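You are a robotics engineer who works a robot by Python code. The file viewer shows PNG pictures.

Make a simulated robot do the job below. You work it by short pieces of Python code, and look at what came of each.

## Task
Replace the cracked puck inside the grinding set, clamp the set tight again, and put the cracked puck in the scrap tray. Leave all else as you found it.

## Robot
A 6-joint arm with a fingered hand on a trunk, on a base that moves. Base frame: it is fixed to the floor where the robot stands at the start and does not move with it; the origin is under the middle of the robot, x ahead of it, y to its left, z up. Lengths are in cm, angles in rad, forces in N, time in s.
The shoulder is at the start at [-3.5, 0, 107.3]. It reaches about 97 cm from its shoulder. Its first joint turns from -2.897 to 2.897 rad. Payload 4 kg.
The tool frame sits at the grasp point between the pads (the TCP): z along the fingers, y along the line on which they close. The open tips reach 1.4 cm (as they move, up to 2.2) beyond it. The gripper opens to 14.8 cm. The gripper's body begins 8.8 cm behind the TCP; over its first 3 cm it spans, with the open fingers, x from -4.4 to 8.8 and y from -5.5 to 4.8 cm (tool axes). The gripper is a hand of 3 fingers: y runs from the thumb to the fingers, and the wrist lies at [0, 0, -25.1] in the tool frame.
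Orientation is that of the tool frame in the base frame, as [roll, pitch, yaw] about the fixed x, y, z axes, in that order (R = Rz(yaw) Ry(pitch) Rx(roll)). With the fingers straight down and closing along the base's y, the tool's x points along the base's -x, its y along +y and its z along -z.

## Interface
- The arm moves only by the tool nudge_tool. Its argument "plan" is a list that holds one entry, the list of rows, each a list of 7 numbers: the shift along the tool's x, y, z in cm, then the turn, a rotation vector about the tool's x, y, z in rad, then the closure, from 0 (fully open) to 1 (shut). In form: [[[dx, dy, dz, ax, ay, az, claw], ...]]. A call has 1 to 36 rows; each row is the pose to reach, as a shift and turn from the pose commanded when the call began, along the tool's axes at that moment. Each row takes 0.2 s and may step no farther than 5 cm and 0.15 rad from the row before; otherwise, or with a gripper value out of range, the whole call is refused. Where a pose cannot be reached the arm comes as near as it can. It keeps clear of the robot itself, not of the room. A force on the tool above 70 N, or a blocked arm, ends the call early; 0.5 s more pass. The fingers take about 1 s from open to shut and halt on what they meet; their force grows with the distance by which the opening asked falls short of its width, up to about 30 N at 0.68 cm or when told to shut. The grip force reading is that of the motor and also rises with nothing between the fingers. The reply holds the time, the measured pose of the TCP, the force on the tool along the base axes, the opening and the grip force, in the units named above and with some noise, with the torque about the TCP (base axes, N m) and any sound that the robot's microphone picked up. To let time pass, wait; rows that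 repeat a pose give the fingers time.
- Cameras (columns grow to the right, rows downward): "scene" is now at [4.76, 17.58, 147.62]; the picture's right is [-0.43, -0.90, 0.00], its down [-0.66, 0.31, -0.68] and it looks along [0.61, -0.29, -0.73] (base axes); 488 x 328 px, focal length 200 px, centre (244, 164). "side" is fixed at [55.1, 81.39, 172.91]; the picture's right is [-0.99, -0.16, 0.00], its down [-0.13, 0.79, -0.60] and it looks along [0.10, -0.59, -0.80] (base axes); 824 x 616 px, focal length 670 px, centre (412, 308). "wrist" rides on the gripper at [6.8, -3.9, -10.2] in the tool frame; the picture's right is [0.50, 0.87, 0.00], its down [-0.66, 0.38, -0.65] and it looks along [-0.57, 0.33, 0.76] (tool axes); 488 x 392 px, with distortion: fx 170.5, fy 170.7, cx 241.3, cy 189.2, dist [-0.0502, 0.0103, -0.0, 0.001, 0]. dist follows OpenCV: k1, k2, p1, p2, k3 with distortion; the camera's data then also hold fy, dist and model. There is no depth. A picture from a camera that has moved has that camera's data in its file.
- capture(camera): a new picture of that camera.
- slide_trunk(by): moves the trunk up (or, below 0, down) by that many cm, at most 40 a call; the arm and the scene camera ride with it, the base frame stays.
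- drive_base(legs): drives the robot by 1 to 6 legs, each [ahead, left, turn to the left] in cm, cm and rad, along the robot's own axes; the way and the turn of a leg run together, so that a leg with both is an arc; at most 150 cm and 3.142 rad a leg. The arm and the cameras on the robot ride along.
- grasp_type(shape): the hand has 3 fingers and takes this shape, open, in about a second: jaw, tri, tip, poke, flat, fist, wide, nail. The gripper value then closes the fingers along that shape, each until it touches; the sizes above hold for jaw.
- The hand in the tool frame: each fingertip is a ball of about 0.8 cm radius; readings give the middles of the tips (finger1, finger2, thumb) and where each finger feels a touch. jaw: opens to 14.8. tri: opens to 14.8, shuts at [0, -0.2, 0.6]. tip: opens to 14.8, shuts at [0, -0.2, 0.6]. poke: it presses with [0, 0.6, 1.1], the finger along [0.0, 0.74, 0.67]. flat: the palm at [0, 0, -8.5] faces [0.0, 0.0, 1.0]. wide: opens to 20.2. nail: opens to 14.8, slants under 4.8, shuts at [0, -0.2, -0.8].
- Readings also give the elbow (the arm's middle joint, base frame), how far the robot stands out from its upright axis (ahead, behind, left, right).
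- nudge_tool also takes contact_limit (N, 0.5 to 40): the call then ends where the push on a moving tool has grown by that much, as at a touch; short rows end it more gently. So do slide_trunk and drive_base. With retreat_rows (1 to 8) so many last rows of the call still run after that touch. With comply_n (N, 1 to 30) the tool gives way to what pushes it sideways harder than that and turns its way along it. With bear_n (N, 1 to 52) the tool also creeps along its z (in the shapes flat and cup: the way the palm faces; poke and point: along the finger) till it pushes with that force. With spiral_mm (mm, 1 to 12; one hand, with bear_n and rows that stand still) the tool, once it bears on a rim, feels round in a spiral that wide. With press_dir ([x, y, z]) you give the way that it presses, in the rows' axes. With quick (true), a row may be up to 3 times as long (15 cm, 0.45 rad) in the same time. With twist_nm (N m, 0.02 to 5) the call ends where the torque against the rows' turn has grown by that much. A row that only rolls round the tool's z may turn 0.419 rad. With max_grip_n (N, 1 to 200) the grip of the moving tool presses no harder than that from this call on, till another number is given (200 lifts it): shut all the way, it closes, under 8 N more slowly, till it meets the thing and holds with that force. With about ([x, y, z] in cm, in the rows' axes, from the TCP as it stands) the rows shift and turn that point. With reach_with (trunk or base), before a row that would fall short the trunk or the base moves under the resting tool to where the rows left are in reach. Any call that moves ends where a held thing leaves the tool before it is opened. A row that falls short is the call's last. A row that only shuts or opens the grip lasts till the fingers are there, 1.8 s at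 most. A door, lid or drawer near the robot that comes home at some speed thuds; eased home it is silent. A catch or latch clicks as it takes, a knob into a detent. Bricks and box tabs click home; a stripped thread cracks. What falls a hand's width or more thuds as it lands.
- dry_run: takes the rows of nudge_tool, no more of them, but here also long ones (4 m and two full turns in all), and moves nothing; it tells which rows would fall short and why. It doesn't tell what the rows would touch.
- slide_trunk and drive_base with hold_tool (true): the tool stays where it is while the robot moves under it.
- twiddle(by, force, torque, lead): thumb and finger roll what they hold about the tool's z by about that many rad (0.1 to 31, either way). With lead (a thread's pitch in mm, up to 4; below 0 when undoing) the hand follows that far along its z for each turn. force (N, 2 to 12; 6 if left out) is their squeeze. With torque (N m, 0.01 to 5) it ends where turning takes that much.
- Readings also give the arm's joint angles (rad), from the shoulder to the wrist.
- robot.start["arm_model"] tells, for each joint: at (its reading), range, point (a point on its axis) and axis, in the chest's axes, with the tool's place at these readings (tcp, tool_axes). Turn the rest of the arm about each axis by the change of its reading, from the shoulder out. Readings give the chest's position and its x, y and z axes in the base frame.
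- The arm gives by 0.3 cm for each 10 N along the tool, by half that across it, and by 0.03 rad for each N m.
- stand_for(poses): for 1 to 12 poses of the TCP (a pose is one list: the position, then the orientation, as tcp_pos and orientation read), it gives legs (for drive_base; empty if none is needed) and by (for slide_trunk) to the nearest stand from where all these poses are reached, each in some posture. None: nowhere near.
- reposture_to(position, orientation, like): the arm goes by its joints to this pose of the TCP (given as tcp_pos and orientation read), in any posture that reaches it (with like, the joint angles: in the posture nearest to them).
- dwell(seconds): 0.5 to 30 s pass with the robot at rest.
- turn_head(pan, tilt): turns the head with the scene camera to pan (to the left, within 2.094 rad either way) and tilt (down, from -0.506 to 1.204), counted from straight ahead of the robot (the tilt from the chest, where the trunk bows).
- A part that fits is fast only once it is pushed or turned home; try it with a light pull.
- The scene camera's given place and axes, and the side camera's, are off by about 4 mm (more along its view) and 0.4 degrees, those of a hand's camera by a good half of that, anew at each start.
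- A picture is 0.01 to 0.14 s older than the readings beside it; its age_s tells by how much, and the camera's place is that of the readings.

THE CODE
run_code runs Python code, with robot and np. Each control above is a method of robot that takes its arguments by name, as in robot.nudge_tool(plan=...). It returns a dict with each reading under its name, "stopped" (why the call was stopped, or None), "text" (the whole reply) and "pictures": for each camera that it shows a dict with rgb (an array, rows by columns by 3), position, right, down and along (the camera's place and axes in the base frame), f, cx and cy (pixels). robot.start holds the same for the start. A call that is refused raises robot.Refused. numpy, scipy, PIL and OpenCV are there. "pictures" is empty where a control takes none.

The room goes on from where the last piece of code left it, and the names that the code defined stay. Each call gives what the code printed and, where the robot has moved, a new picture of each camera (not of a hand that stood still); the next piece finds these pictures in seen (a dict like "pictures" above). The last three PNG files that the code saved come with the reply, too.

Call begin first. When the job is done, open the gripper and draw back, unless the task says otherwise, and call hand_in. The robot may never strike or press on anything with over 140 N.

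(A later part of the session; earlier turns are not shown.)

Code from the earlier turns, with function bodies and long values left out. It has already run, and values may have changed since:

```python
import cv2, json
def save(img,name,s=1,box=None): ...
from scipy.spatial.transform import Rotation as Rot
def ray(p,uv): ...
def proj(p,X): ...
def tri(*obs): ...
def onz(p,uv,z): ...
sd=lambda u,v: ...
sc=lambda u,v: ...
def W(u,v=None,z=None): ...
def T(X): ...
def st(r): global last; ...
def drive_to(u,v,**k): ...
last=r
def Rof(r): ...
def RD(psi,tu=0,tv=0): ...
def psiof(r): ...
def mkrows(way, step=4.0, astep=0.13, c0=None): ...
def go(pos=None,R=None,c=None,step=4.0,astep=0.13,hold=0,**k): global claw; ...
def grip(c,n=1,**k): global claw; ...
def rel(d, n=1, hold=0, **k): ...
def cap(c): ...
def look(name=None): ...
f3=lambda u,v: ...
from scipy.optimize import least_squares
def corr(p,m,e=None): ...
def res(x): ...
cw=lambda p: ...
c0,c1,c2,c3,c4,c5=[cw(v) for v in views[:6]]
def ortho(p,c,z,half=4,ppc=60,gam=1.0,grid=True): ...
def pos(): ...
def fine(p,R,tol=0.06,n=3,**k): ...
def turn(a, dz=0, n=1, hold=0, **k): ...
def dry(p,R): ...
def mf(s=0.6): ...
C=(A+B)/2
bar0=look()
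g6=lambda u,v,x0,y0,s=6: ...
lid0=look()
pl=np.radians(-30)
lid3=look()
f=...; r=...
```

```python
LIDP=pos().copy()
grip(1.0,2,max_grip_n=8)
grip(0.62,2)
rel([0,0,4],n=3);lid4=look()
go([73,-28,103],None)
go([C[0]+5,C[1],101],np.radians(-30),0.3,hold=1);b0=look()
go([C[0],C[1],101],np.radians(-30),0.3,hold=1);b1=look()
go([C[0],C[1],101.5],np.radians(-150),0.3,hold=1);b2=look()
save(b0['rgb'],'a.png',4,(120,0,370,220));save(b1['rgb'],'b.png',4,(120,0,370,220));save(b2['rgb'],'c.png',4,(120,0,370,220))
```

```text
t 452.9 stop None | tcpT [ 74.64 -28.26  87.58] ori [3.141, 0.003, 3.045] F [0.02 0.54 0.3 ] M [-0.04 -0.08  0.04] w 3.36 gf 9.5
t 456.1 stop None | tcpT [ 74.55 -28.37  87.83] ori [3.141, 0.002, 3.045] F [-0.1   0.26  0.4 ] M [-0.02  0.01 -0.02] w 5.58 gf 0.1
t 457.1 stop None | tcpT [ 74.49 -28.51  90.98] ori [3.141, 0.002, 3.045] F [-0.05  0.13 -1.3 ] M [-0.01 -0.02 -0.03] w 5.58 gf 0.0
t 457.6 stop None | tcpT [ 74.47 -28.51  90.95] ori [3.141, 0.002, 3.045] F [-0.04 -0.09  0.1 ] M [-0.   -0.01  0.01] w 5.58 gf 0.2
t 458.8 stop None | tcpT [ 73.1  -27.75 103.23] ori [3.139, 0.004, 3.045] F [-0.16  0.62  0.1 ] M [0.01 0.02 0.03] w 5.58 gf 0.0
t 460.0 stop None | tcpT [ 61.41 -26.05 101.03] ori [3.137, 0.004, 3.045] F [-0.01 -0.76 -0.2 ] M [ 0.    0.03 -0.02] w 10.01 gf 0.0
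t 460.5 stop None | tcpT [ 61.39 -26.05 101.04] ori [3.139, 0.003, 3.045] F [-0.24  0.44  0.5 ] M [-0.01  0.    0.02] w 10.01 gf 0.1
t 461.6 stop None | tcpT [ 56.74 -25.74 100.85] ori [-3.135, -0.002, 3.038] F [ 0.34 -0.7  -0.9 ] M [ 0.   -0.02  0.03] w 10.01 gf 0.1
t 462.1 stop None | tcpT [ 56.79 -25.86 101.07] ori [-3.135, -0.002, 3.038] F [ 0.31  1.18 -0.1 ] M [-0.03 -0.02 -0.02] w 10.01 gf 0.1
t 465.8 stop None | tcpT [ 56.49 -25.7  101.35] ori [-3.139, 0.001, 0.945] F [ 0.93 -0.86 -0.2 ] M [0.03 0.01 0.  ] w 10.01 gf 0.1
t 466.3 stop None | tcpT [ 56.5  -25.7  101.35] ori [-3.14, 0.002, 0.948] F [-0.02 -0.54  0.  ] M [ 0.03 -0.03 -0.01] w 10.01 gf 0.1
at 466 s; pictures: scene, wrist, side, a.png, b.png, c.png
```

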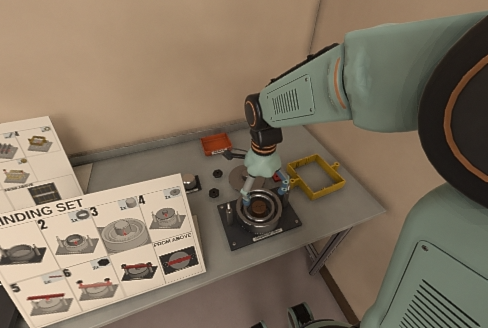

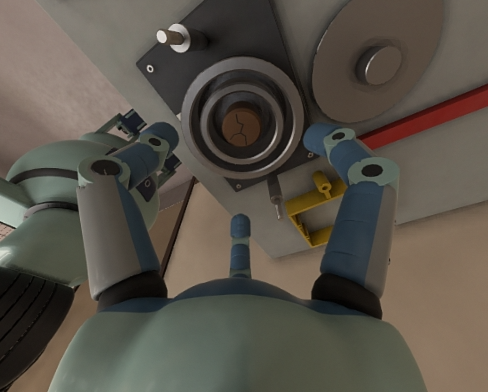

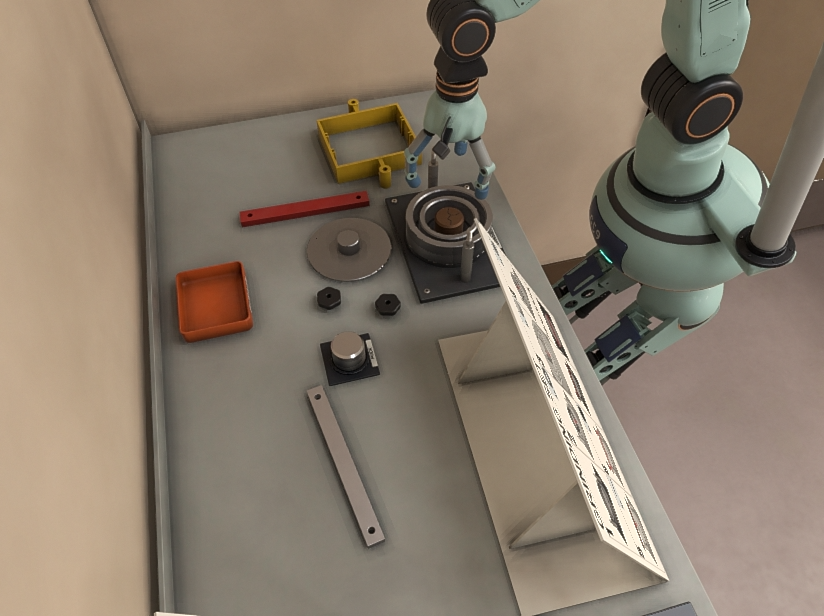

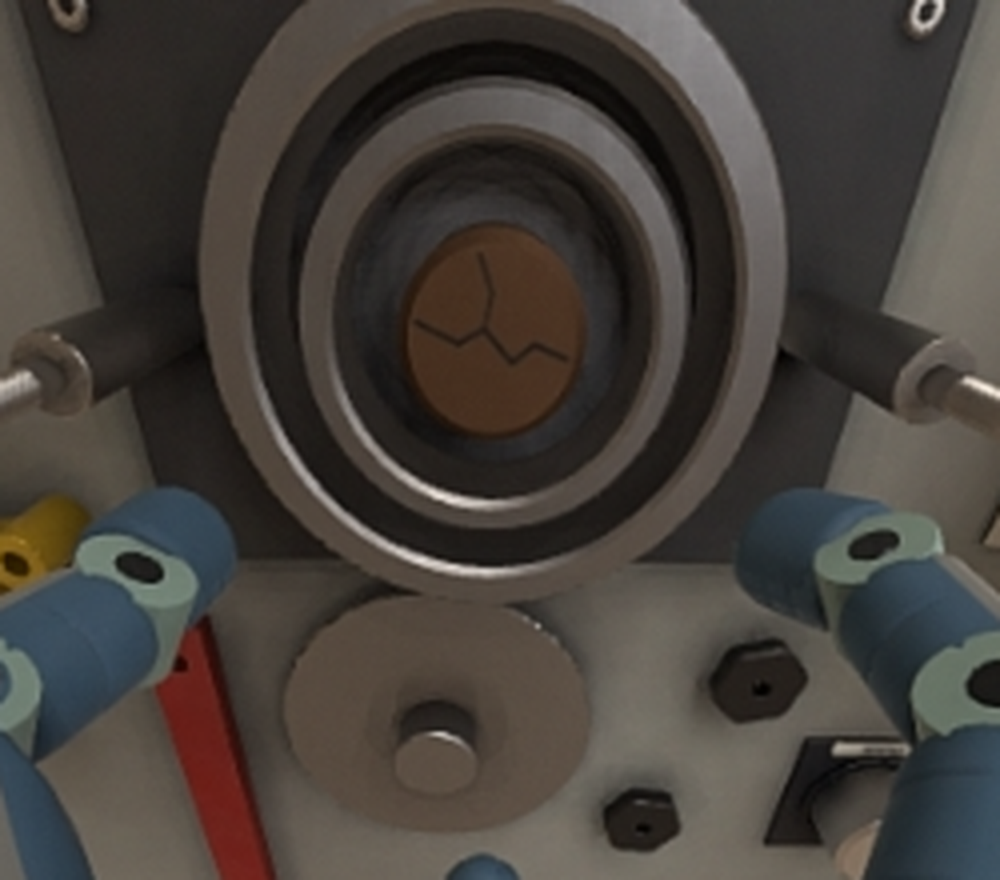

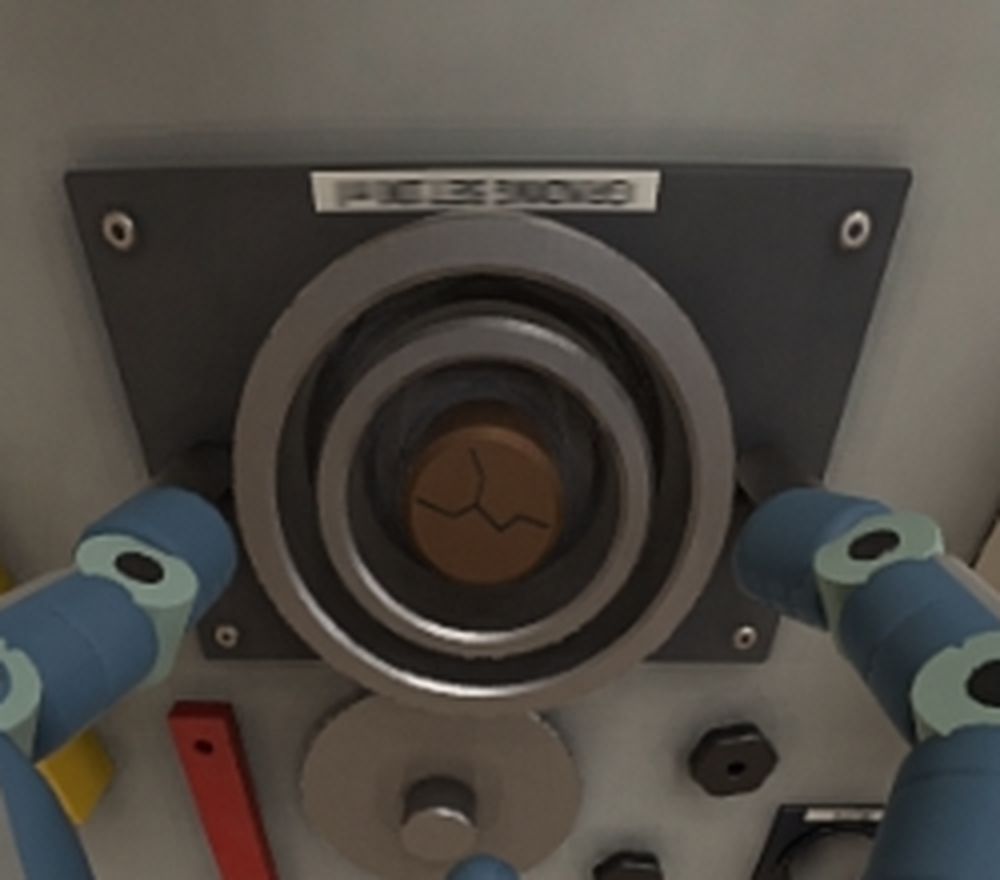

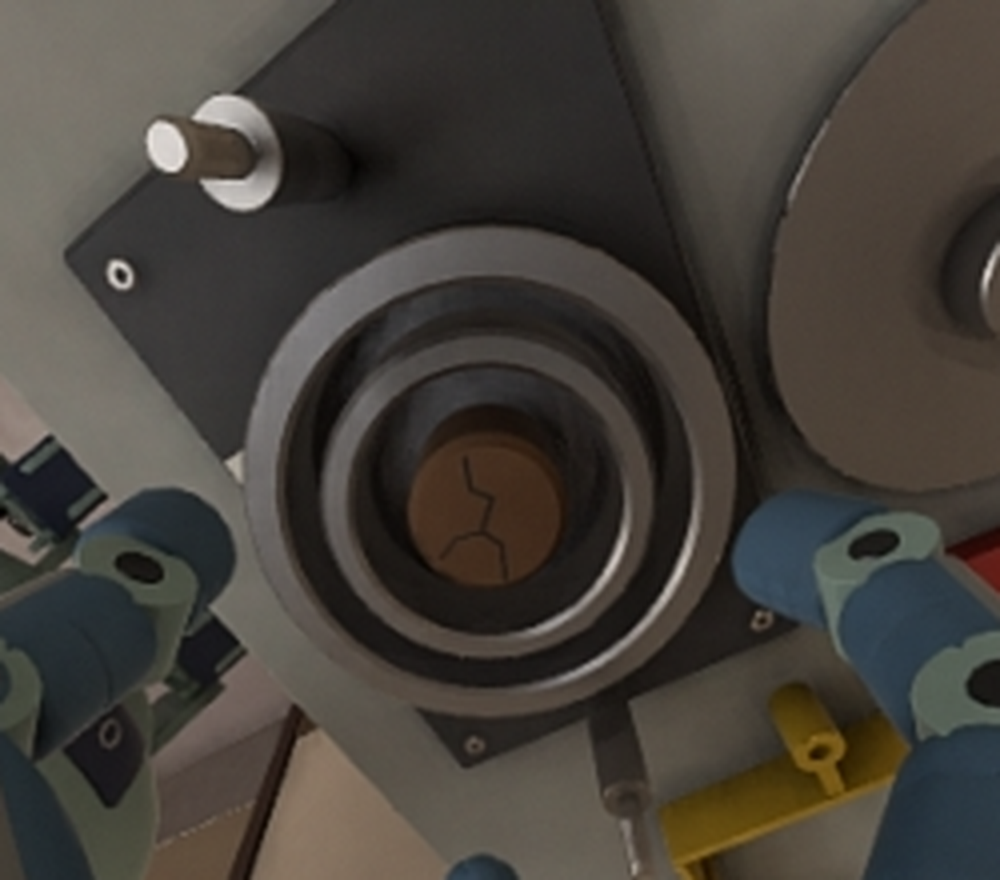

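```python
g4=lambda u,v:g6(u,v,120,0,4)
X,e=tri((cw(b0),g4(486,329)),(cw(b1),g4(476,507)),(cw(b2),g4(483,533)));print('crack',T(X),e);zp=T(X)[2]
X,e=tri((cw(b0),g4(567,358)),(cw(b1),g4(548,526)),(cw(b2),g4(465,457)));print('crack',T(X),e)
X,e=tri((cw(b2),g4(167,147)),(cw(bar0),f3(923,110)),(c4,f3(706,457)));print('studB',T(X),e)
def circ(obs_,z0):
    def rs(x):
        out=[]
        for p,uvs in obs_:
            for uv in uvs:
                q=T(onz(p,uv,x[2]));out.append(np.hypot(q[0]-x[0],q[1]-x[1])-x[3])
        return out
    s=least_squares(rs,[C[0],C[1],z0,4]);return s.x,np.std(s.fun)
L=lambda *a:[g4(*x) for x in a]
print('bowl out',circ([(cw(b0),L((199,260),(787,270),(490,602))),(cw(b1),L((233,475),(735,475),(485,209),(485,714))),(cw(b2),L((244,475),(737,475),(490,225),(490,717)))],91))
print('bowl in',circ([(cw(b0),L((249,285),(747,290),(490,579))),(cw(b1),L((275,485),(693,485),(485,270),(485,696))),(cw(b2),L((277,485),(702,485),(490,276),(490,697)))],91))
print('ring in',circ([(cw(b0),L((333,310),(660,310),(495,125),(495,510))),(cw(b1),L((348,500),(621,500),(485,357),(485,643))),(cw(b2),L((352,505),(630,505),(490,364),(490,644)))],91))
save(np.hstack([ortho(cw(b),C,zp,8,35,.7) for b in (b0,b1,b2)]),'a.png')
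save(np.hstack([ortho(cw(b),C,91.2,8,35,.7) for b in (b0,b1,b2)]),'b.png')
```

```text
crack [ 56.26 -26.    91.13] [0.12, 0.04, 0.15]
crack [ 56.92 -23.83  90.94] [0.09, 0.05, 0.13]
studB [ 56.64 -15.88  97.79] [0.03, 0.04, 0.07]
bowl out (array([ 56.57, -25.84,  91.15,   7.42]), np.float64(0.09472306076879043))
bowl in (array([ 56.64, -25.75,  91.57,   6.25]), np.float64(0.11740041318560408))
ring in (array([ 56.62, -25.77,  91.19,   4.25]), np.float64(0.1379885230551695))
at 466 s; pictures: a.png, b.png
```

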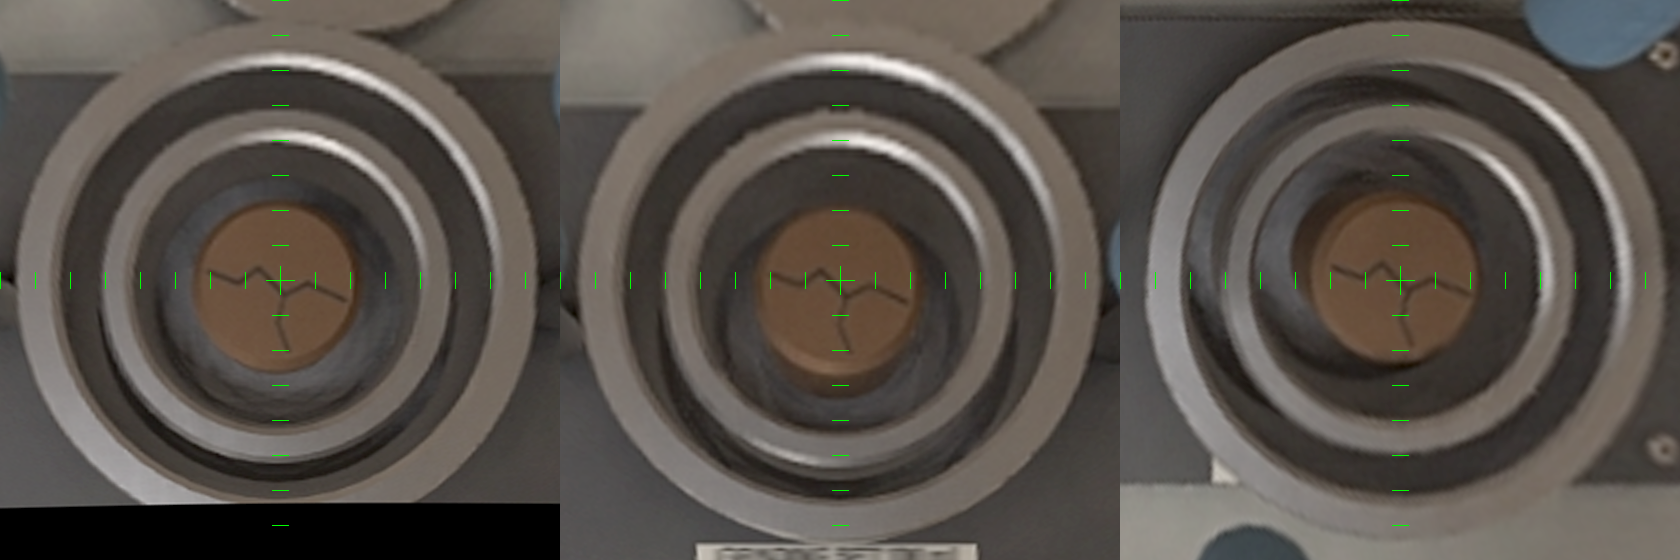

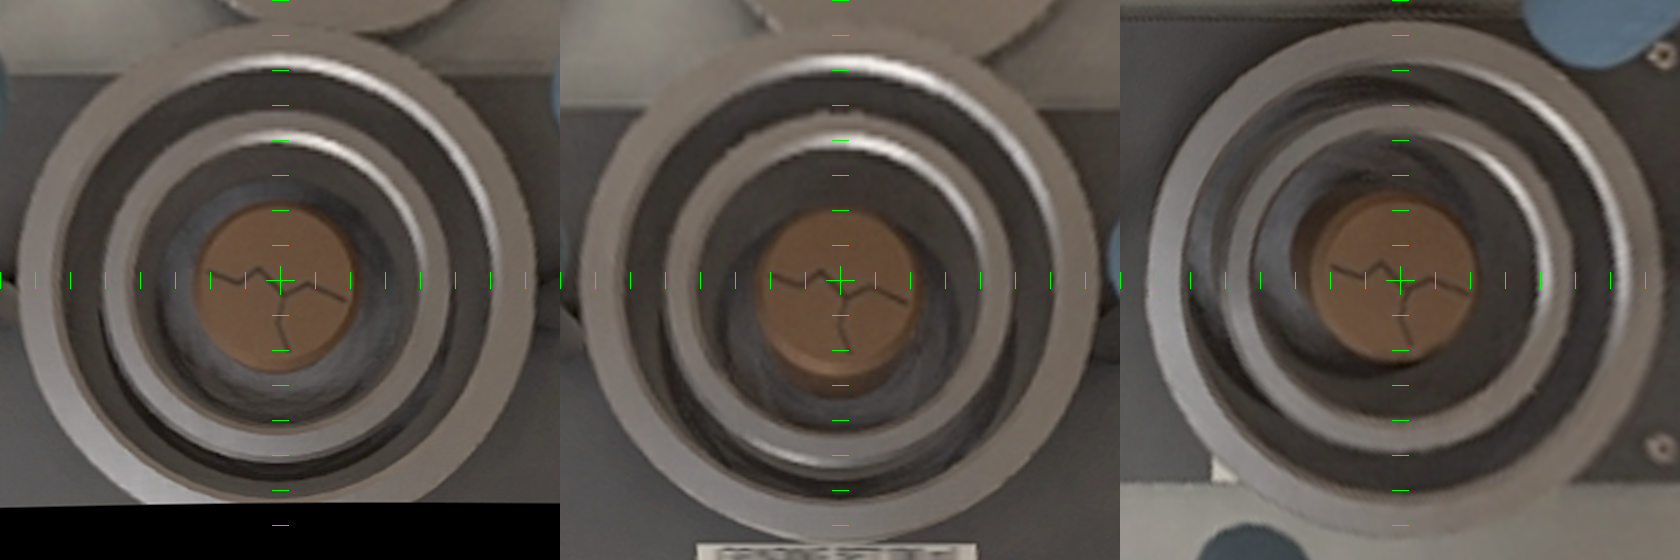

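```python
go([C[0],C[1]-2,106],np.radians(-30),0.66,hold=2)
grip(0.65,2);print(last['fingertips'])
fg=look()
p_=cw(fg)
# rectify onto finger1's radial plane (tool frame), offset toward the camera
def plane_img(p,o,ex,ez,rng,ppc=60):
    x=np.arange(rng[0],rng[1],1/ppc);z=np.arange(rng[2],rng[3],1/ppc)
    xx,zz=np.meshgrid(x,z);X=o+xx.reshape(-1,1)*ex+zz.reshape(-1,1)*ez
    uv=proj(p,X).astype('f4');im=cv2.remap(p['rgb'],uv[:,0].reshape(xx.shape),uv[:,1].reshape(xx.shape),cv2.INTER_CUBIC)
    for k in range(int(rng[0]),int(rng[1])+1): cv2.line(im,(int((k-rng[0])*ppc),0),(int((k-rng[0])*ppc),im.shape[0]),(0,200,0),1)
    for k in range(int(rng[2]),int(rng[3])+1): cv2.line(im,(0,int((k-rng[2])*ppc)),(im.shape[1],int((k-rng[2])*ppc)),(0,200,0),1)
    return im
R_=fg['R'];ex=R_@[np.cos(np.pi/6),np.sin(np.pi/6),0];n_=R_@[np.sin(np.pi/6),-np.cos(np.pi/6),0]
save(np.hstack([plane_img(p_,fg['tcp']+d*n_,ex,R_[:,2],(1,8,-7,3),80) for d in (0,0.8)]),'a.png')
s_=cap('side');uv=proj(s_,fg['tcp'])[0].astype(int)
save(s_['rgb'],'b.png',9,(uv[0]-55,uv[1]-70,uv[0]+55,uv[1]+35))
```

```text
t 470.3 stop None | tcpT [ 56.83 -27.81 106.07] ori [3.135, 0.005, 3.044] F [-0.81  0.15 -0.3 ] M [ 0.03  0.02 -0.01] w 4.85 gf 0.1
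t 470.9 stop None | tcpT [ 56.83 -27.8  106.07] ori [3.135, 0.005, 3.042] F [-0.33  0.48  0.5 ] M [-0.01  0.04 -0.02] w 4.99 gf 0.1
[[2.88, 1.71, 0.65], [-2.96, 1.7, 0.61], [0.0, -3.31, 0.64]]
t 471.4 stop None | tcpT [ 56.83 -27.8  106.07] ori [3.135, 0.005, 3.042] F [ 0.51 -0.34 -0.3 ] M [-0.01  0.    0.  ] w 4.98 gf 0.1
at 471 s; pictures: scene, wrist, side, a.png, b.png
```

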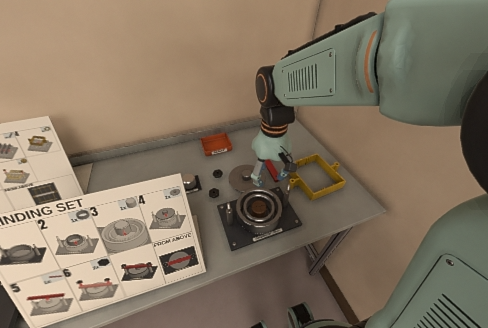

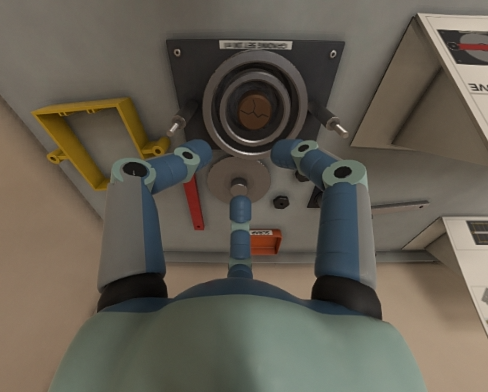

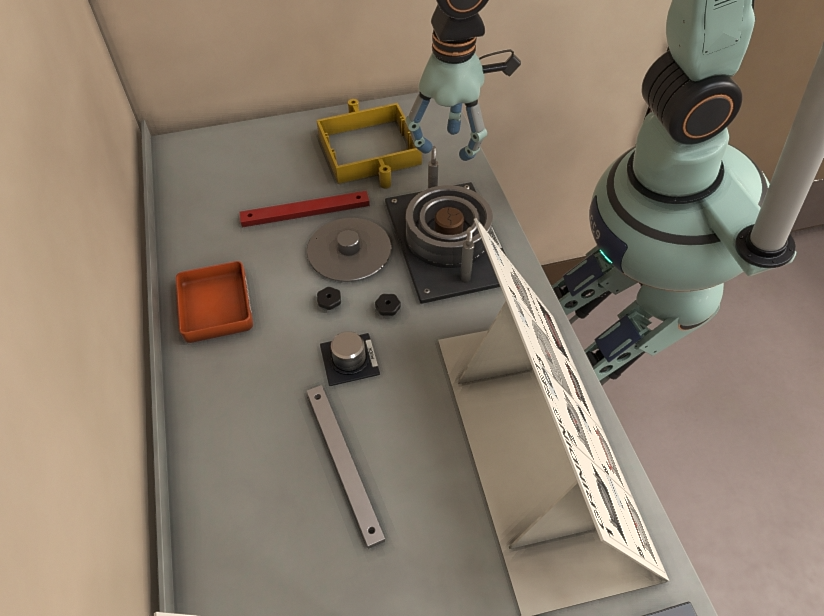

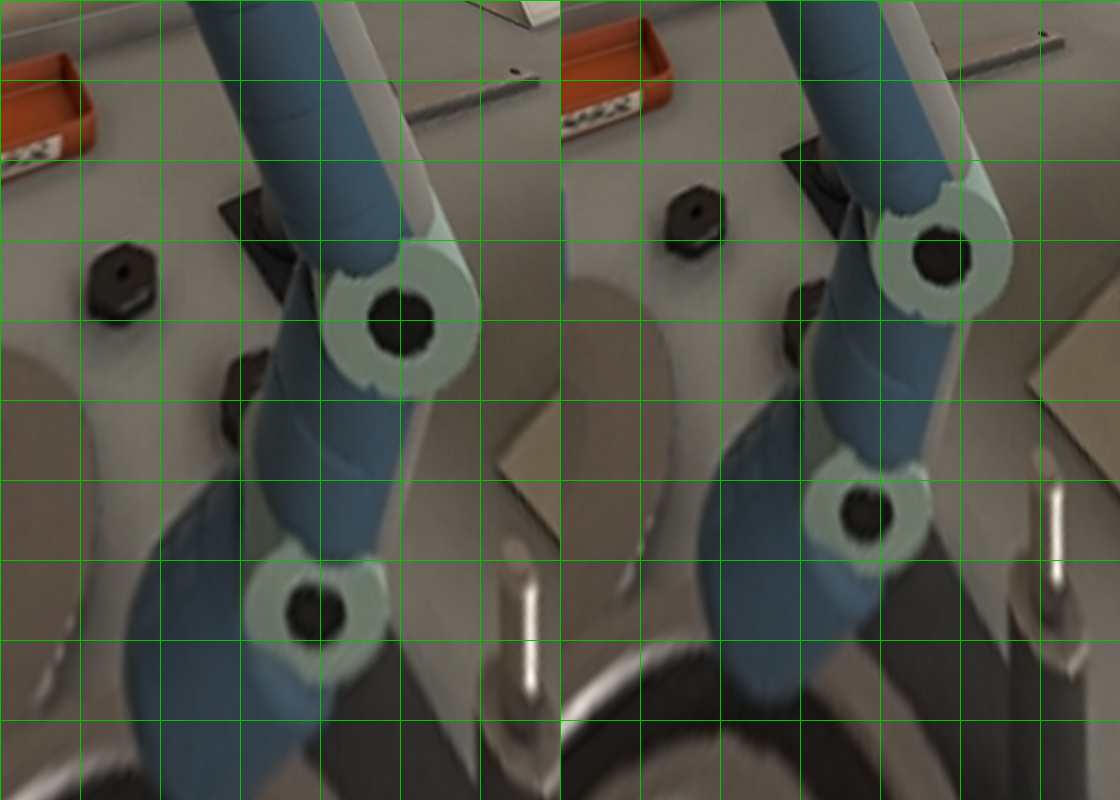

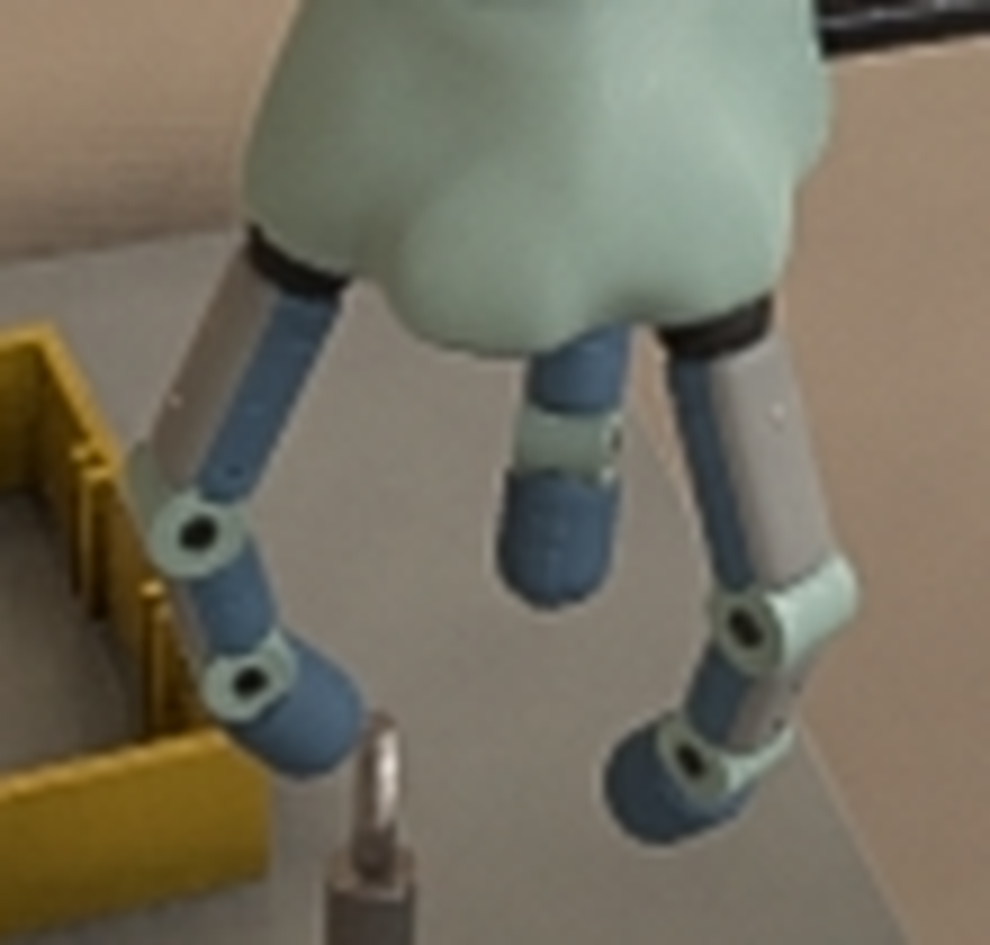

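```python
ims=[]
def snap():
    s_=cap('side');uv=proj(s_,last['tcp_pos'])[0].astype(int)
    return cv2.resize(s_['rgb'][uv[1]-70:uv[1]+35,uv[0]-55:uv[0]+55],None,fx=3.5,fy=3.5,interpolation=cv2.INTER_CUBIC)
for sh,cs in [('flat',[0,0.3,0.6,1.0]),('nail',[0.5,0.6,0.66,0.75])]:
    r=st(robot.grasp_type(shape=sh));claw=0
    for c in cs:
        r=grip(c,3,max_grip_n=8);print(sh,c,r['fingertips']);ims.append(snap())
save(np.vstack([np.hstack(ims[:4]),np.hstack(ims[4:])]),'a.png')
```

```text
t 472.3 stop None | tcpT [ 56.83 -27.8  106.07] ori [3.135, 0.005, 3.042] F [ 0.94 -0.1  -0.7 ] M [0.01 0.02 0.01] w 14.21 gf 0.1
t 473.1 stop None | tcpT [ 56.83 -27.8  106.07] ori [3.135, 0.005, 3.042] F [ 0.1   0.94 -0.6 ] M [-0.05 -0.01 -0.01] w 0.0 gf 0.1
flat 0 [[1.37, 1.19, 1.56], [-1.48, 0.82, 1.51], [0.02, 3.39, -1.06]]
t 478.7 stop None | tcpT [ 56.83 -27.8  106.07] ori [3.135, 0.005, 3.042] F [-0.17 -0.14  0.6 ] M [ 0.   -0.02 -0.03] w 0.0 gf 0.0
flat 0.3 [[1.37, 1.19, 1.56], [-1.48, 0.82, 1.51], [0.02, 3.39, -1.06]]
t 484.3 stop None | tcpT [ 56.83 -27.8  106.07] ori [3.135, 0.005, 3.042] F [-0.06  0.36 -0.4 ] M [ 0.01 -0.02  0.  ] w 0.0 gf 0.1
flat 0.6 [[1.37, 1.19, 1.56], [-1.48, 0.82, 1.51], [0.02, 3.39, -1.06]]
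t 485.1 stop None | tcpT [ 56.83 -27.8  106.07] ori [3.135, 0.005, 3.042] F [ 0.09 -0.04  0.4 ] M [ 0.02 -0.01  0.  ] w 0.0 gf 0.1
flat 1.0 [[1.37, 1.19, 1.56], [-1.48, 0.82, 1.51], [0.02, 3.39, -1.06]]
t 486.0 stop None | tcpT [ 56.83 -27.8  106.07] ori [3.135, 0.005, 3.042] F [ 0.27 -0.12  0.6 ] M [0.   0.03 0.02] w 14.61 gf 0.0
t 488.2 stop None | tcpT [ 56.83 -27.8  106.07] ori [3.135, 0.005, 3.042] F [-0.92 -0.57 -0.1 ] M [ 0.01  0.   -0.02] w 7.32 gf 0.0
nail 0.5 [[3.95, 2.31, 0.68], [-3.91, 2.22, 0.59], [-0.04, -4.47, 0.56]]
t 489.7 stop None | tcpT [ 56.83 -27.8  106.07] ori [3.135, 0.005, 3.042] F [0.53 0.2  0.3 ] M [-0.02 -0.02  0.  ] w 5.68 gf 0.0
nail 0.6 [[3.17, 1.94, -0.2], [-3.17, 1.89, -0.17], [-0.03, -3.68, -0.17]]
t 491.1 stop None | tcpT [ 56.83 -27.8  106.07] ori [3.135, 0.005, 3.042] F [0.04 0.09 0.3 ] M [-0.01 -0.    0.02] w 4.99 gf 0.1
nail 0.66 [[2.8, 1.53, -0.7], [-2.78, 1.62, -0.55], [-0.03, -3.33, -0.7]]
t 492.3 stop None | tcpT [ 56.83 -27.8  106.07] ori [3.135, 0.005, 3.042] F [0.38 0.6  0.2 ] M [ 0.02 -0.01 -0.01] w 3.79 gf 0.0
nail 0.75 [[2.3, 1.28, -0.84], [-2.35, 1.29, -0.76], [-0.03, -2.73, -0.78]]
at 492 s; pictures: scene, wrist, side, a.png
```

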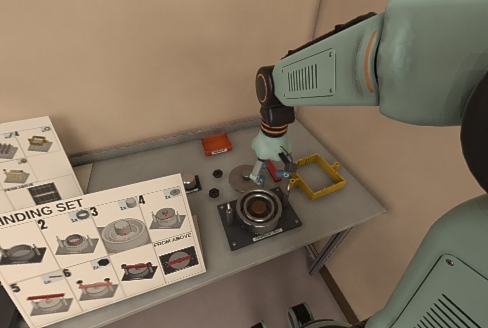

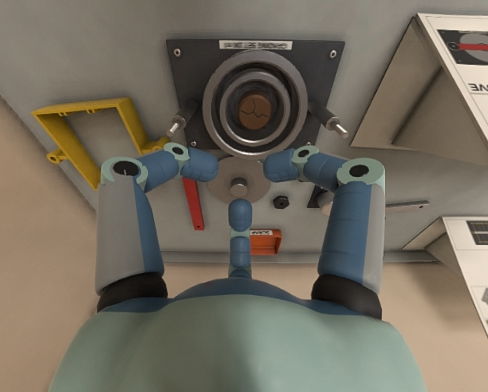

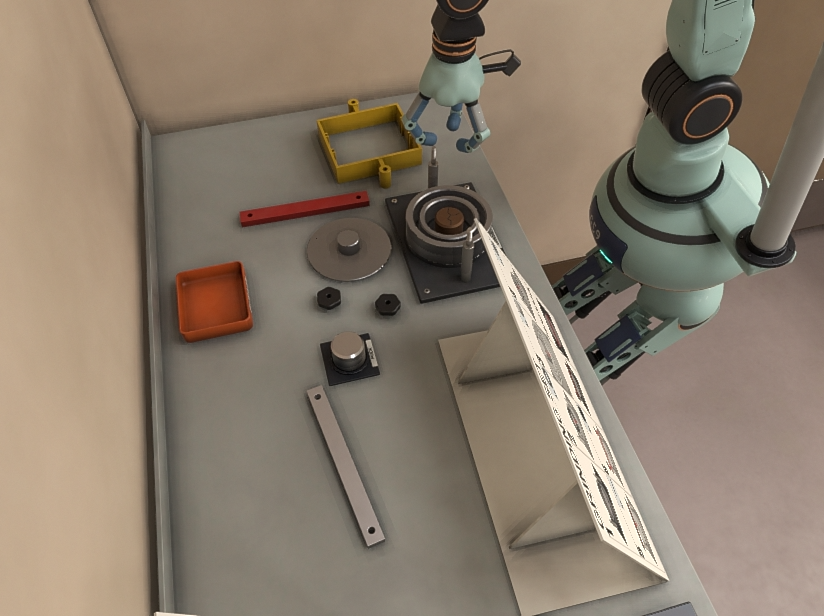

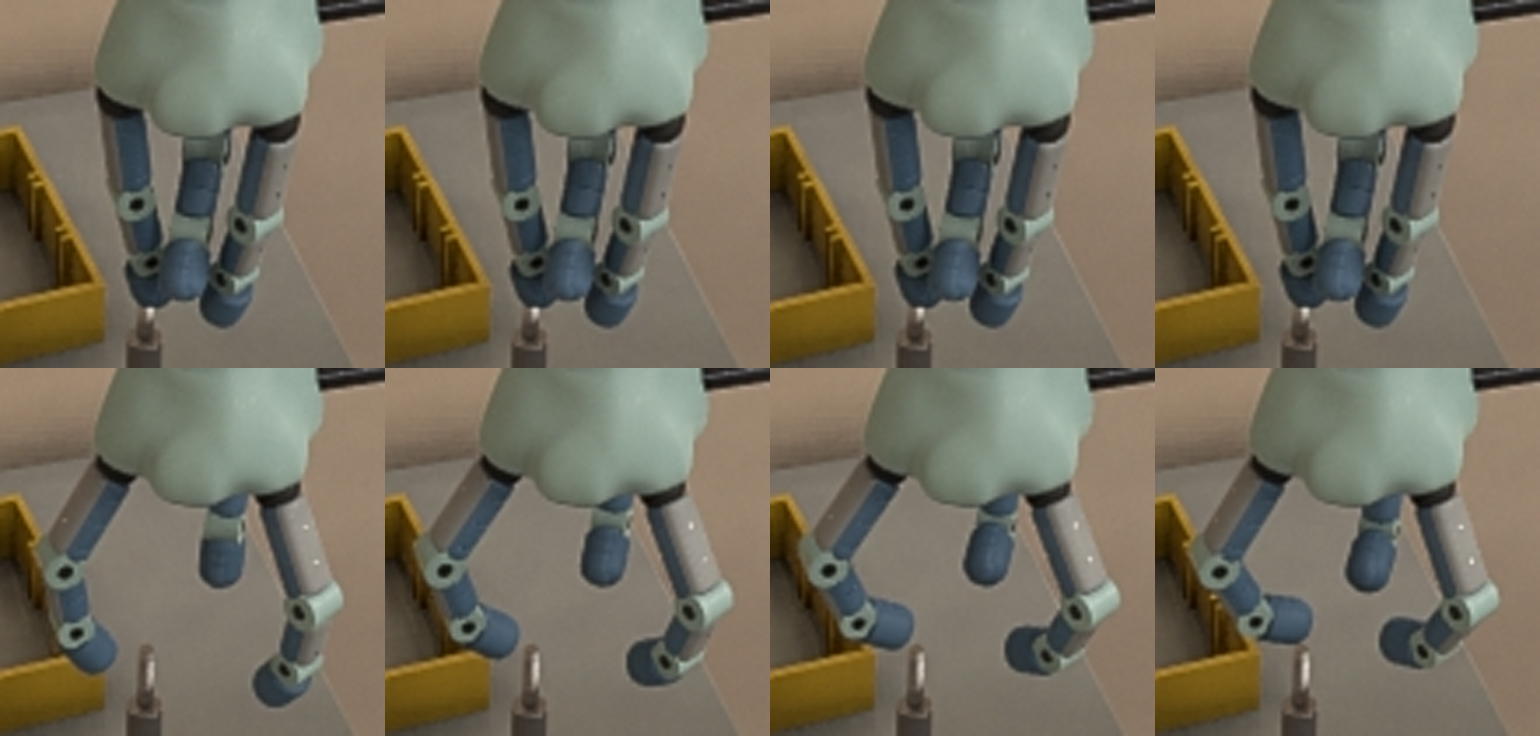

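```python
import io,contextlib
@contextlib.contextmanager
def quiet():
    with contextlib.redirect_stdout(io.StringIO()): yield
def settle(p,R,tol=0.08,n=5,g=0.5):
    # damped correction toward p
    if np.isscalar(R): R=RD(R)
    for i in range(n):
        e=np.array(p)-pos();rv=Rot.from_matrix(Rof(last).T@R).as_rotvec()
        if np.linalg.norm(e)<tol and np.linalg.norm(rv)<0.007: break
        gg=g if np.linalg.norm(e)<0.4 else 0.8
        row=[*map(float,Rof(last).T@W(e*gg)),*map(float,rv*gg),float(claw)]
        with quiet(): st(robot.nudge_tool(plan=[[row,row]]))
    return pos()
def touchdown(zmax,lim=2.5,f_end=2.0):
    with quiet():
        f0=mf()
        r=rel([0,0,-zmax],n=min(36,int(zmax/0.1)),contact_limit=lim);f=mf()
        for i in range(6):
            if f[2]-f0[2]>f_end or not r['stopped']:break
            rel([0,0,-0.06]);f=mf()
    ft=np.array(last['fingertips'])
    print('touch at',pos(),'F',f-f0,'tips',ft.tolist(),'touch',last.get('touch'),'ball bottom',pos()[2]-ft[:,2].mean()-0.8)
r=st(robot.grasp_type(shape='tri'));claw=0
for name,c,z0 in [('puck',0.87,93.2),('ring',0.5,93.3),('rim',0.2,93.6)]:
    with quiet():
        grip(c,2);go([C[0],C[1],z0+2],pl,step=2);go([C[0],C[1],z0],pl,step=1,contact_limit=4);settle([C[0],C[1],z0],pl)
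    print(name);touchdown(1.6)
    with quiet(): rel([0,0,2.5],n=3)
```

```text
t 493.2 stop None | tcpT [ 56.83 -27.8  106.07] ori [3.135, 0.005, 3.042] F [ 0.65 -0.51 -1.1 ] M [ 0.   -0.01 -0.05] w 13.8 gf 0.0
puck
touch at [ 56.6  -25.9   92.85] F [ 0.18 -0.07  2.51] tips [[1.49, 0.91, 0.62], [-1.54, 0.88, 0.59], [-0.06, -1.7, 0.56]] touch [None, None, [-0.05, -1.89, 1.48]] ball bottom 91.46
ring
touch at [ 56.66 -26.04  92.79] F [ 0.42 -0.18  2.47] tips [[3.94, 2.16, 0.64], [-3.9, 2.27, 0.58], [-0.08, -4.55, 0.46]] touch [[3.69, 2.62, 1.47], [-3.85, 2.46, 1.5], None] ball bottom 91.43
rim
touch at [ 56.48 -25.63  92.93] F [-1.38  0.26  3.36] tips [[5.83, 3.39, 0.6], [-5.78, 3.39, 0.49], [-0.09, -6.74, 0.6]] touch [[6.22, 3.17, 1.33], [-6.26, 3.47, 1.48], None] ball bottom 91.56666666666668
at 537 s; pictures: scene, wrist, side
```

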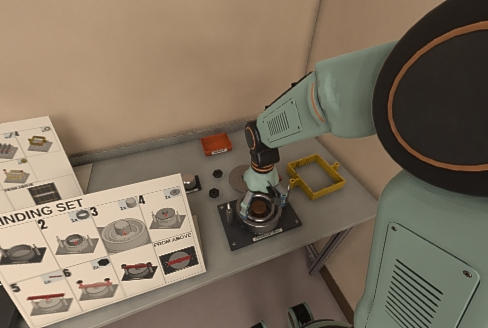

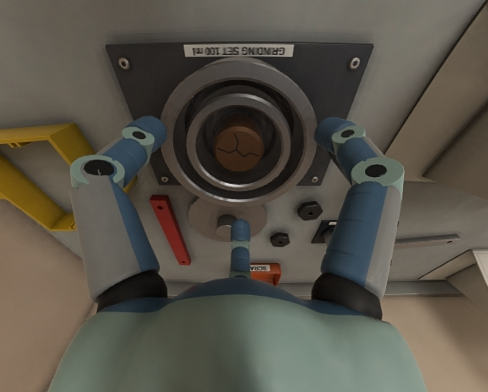

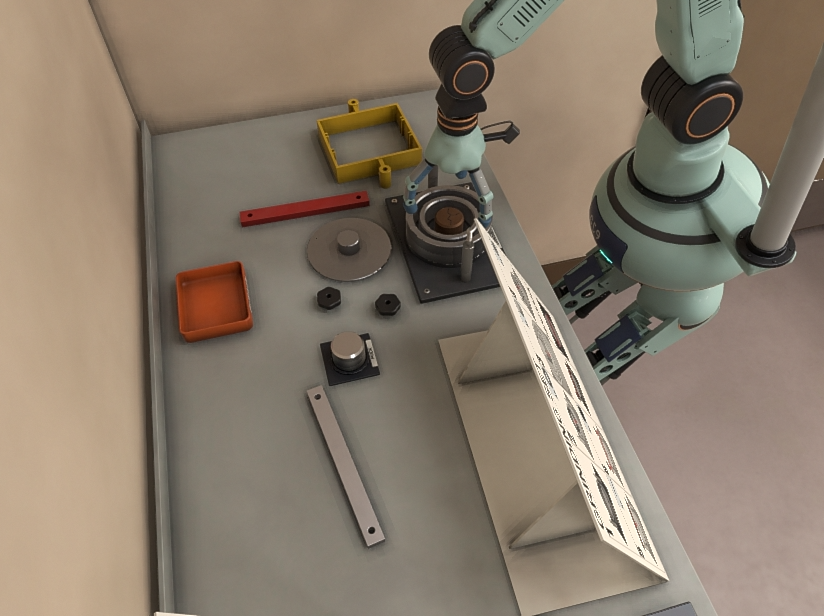

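```python
PC=np.array([56.55,-25.78])
grip(0.66,3);print(last['fingertips'])
go([*PC,93.3],pl,step=1,contact_limit=4);print(settle([*PC,93.3],pl))
def tips():
    ft=np.array(last['fingertips']);print('   r',np.hypot(ft[:,0],ft[:,1]),'z',ft[:,2],'abs z',pos()[2]-ft[:,2],'touch',last.get('touch'),'gf',last['grip_force'])
touchdown(2.0,lim=3,f_end=3);tips()
pk0=look();save(pk0['rgb'],'a.png',6,(160,90,320,240))
```

```text
t 538.8 stop None | tcpT [ 56.5  -25.62  95.57] ori [3.139, 0.003, 3.037] F [ 0.11  0.5  -0.1 ] M [-0.01 -0.03 -0.03] w 5.12 gf 0.0
[[2.81, 1.79, 0.64], [-2.85, 1.6, 0.67], [-0.03, -3.32, 0.52]]
t 540.2 stop None | tcpT [ 56.38 -25.84  93.04] ori [-3.141, 0.005, 3.045] F [-0.34  0.7   0.1 ] M [0.03 0.01 0.  ] w 5.1 gf 0.2
[ 56.57 -25.78  93.32]
touch at [ 56.65 -25.79  91.69] F [ 1.68 -3.78  4.24] tips [[2.79, 1.64, 0.58], [-2.8, 1.61, 0.56], [-0.03, -3.32, 0.52]] touch [[3.76, 2.09, 0.53], [-3.6, 2.18, 0.66], None] ball bottom 90.33666666666667
   r [3.24 3.23 3.32] z [0.58 0.56 0.52] abs z [91.11 91.13 91.17] touch [[3.76, 2.09, 0.53], [-3.6, 2.18, 0.66], None] gf 0.1
t 550.3 stop None | tcpT [ 56.65 -25.79  91.71] ori [3.138, 0.0, 3.039] F [ 1.44 -4.6   4.  ] M [ 0.12  0.05 -0.01] w 5.17 gf 0.1
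at 550 s; pictures: scene, wrist, side, a.png
```

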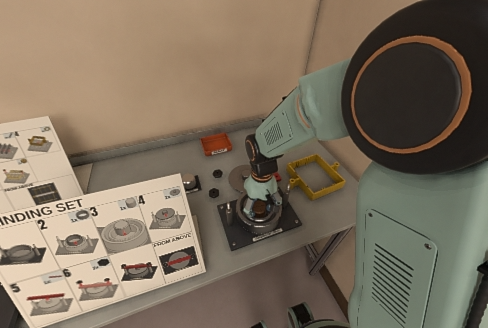

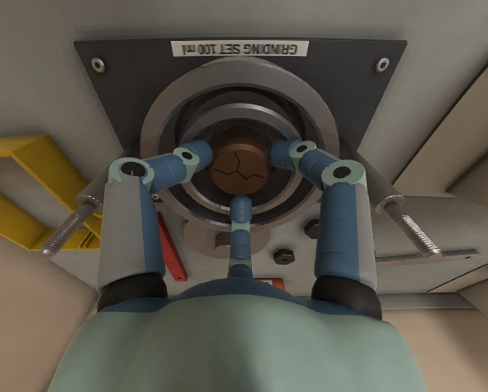

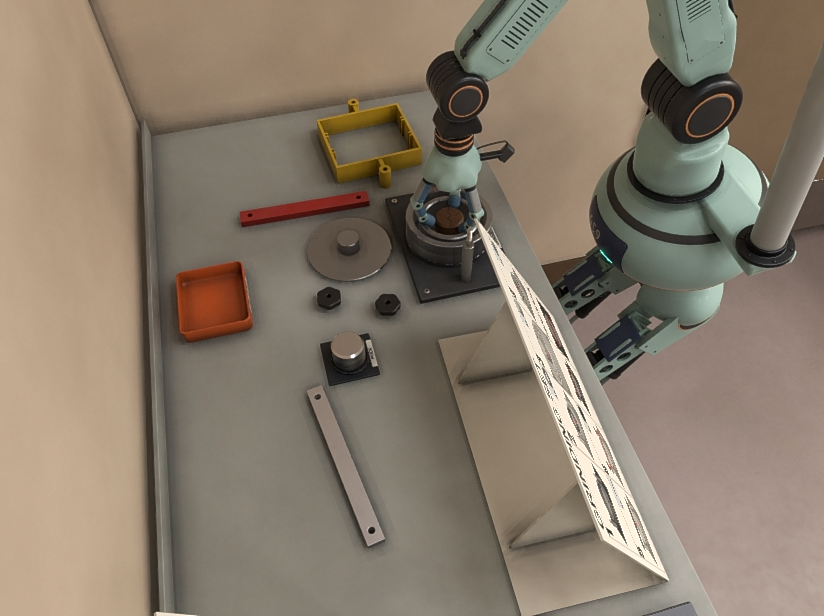

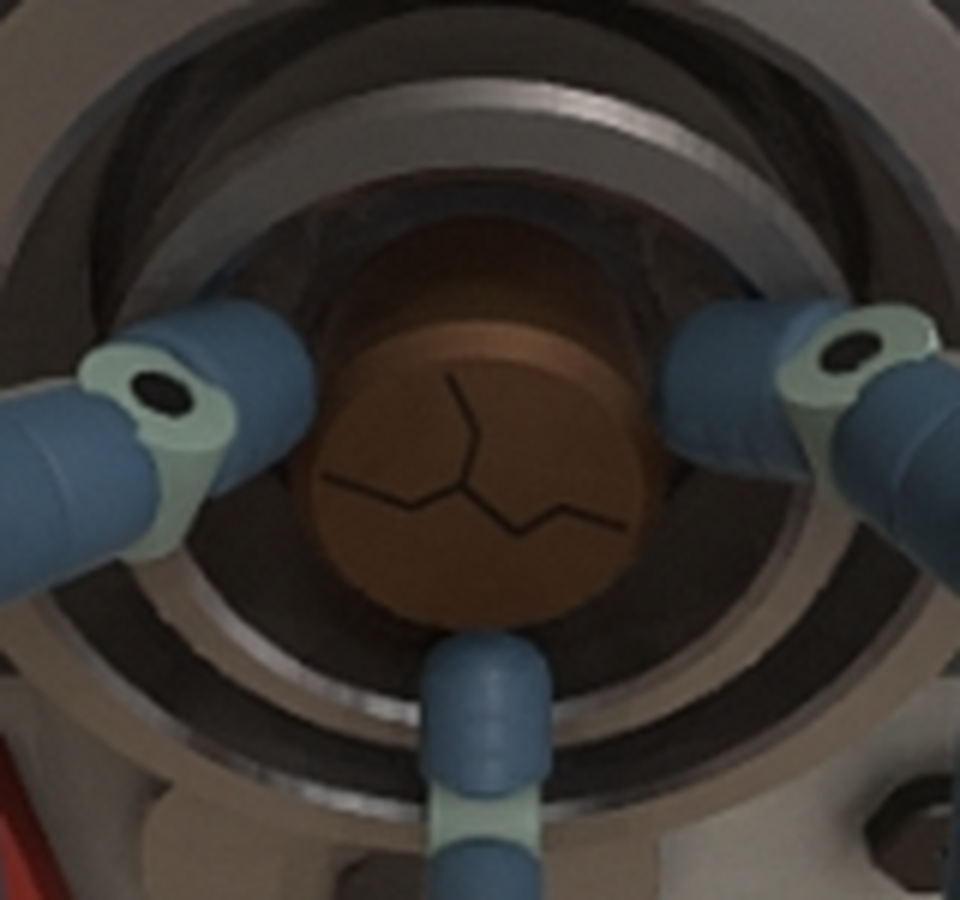

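```python
rel([0.04,-0.12,0]);mf()
grip(1.0,2,max_grip_n=4);mf();tips()
r=rel([0,0,-0.4],n=5,contact_limit=4);mf();tips()
grip(1.0,2,max_grip_n=22);mf();tips()
PG=pos().copy()
pk1=look()
r=rel([0,0,0.8],n=6);mf();tips()
pk2=look();save(np.hstack([pk1['rgb'][90:240,160:320],pk2['rgb'][90:240,160:320]]),'a.png',5)
```

```text
t 550.7 stop None | tcpT [ 56.7  -25.97  91.71] ori [3.138, 0.0, 3.039] F [ 2.53 -3.88  3.5 ] M [0.12 0.04 0.02] w 5.17 gf 0.0
  pos [ 56.71 -25.98  91.7 ] meanF [ 1.78 -3.15  3.5 ] M [ 0.07 -0.03  0.04]
t 552.4 stop None | tcpT [ 56.62 -25.8   91.67] ori [-3.141, 0.005, 3.038] F [ 0.01 -0.22  3.2 ] M [-0.05  0.03  0.04] w 4.51 gf 4.0
  pos [ 56.62 -25.8   91.67] meanF [ 0.36 -0.42  2.57] M [-0.04  0.01  0.  ]
   r [3.02 3.   3.14] z [0.55 0.67 0.64] abs z [91.12 91.   91.03] touch [[2.04, 1.18, 0.75], [-2.2, 1.17, 0.81], [-0.02, -2.52, 0.74]] gf 3.8
t 554.4 stop stopped in row 4: the force on the tool changed by as much as was asked; the commanded pose now lies on the row's line, as far along as the tool got | tcpT [ 56.63 -25.79  91.64] ori [3.141, 0.005, 3.04] F [0.93 0.13 2.3 ] M [-0.03 -0.01  0.05] w 4.54 gf 3.9
  pos [ 56.63 -25.79  91.64] meanF [-0.04  0.26  2.1 ] M [ 0.01 -0.03  0.03]
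   r [3.02 3.13 3.14] z [0.55 0.65 0.64] abs z [91.09 90.99 91.  ] touch [[2.09, 1.2, 0.7], [-2.19, 1.24, 0.68], [0.01, -2.55, 0.63]] gf 3.8
t 555.8 stop None | tcpT [ 56.6  -25.83  91.95] ori [-3.141, 0.006, 3.038] F [ 0.16  0.36 12.2 ] M [-0.18  0.05  0.04] w 4.38 gf 19.8
  pos [ 56.61 -25.84  91.97] meanF [-0.47 -0.34 12.14] M [-0.2   0.05  0.02]
   r [2.59 2.55 2.37] z [0.36 0.45 0.23] abs z [91.61 91.52 91.74] touch [[2.02, 1.25, 1.19], [-2.08, 1.1, 1.27], [-0.18, -2.36, 0.97]] gf 22.5
t 556.9 stop None | tcpT [ 56.62 -25.83  91.97] ori [-3.139, 0.006, 3.038] F [-1.27 -0.63 12.6 ] M [-0.15  0.07 -0.06] w 4.31 gf 21.8
t 558.8 stop stopped in row 6: the held thing left the tool; the commanded pose is now the measured one | tcpT [ 56.78 -25.83  92.42] ori [3.141, 0.005, 3.038] F [0.06 0.63 0.6 ] M [-0.01 -0.   -0.02] w 1.04 gf 21.8
  pos [ 56.62 -25.83  92.68] meanF [-0.11  0.2   7.32] M [-0.03 -0.02 -0.03]
   r [0.9  0.87 0.59] z [0.69 0.67 0.77] abs z [91.99 92.01 91.91] touch [[0.64, 0.11, 1.22], [-0.55, 0.09, 1.23], None] gf 13.6
t 560.0 stop None | tcpT [ 56.65 -25.88  92.71] ori [3.141, 0.006, 3.038] F [ 0.82 -1.58  7.2 ] M [-0.04 -0.   -0.01] w 0.02 gf 22.1
at 560 s; pictures: scene, wrist, side, a.png
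```

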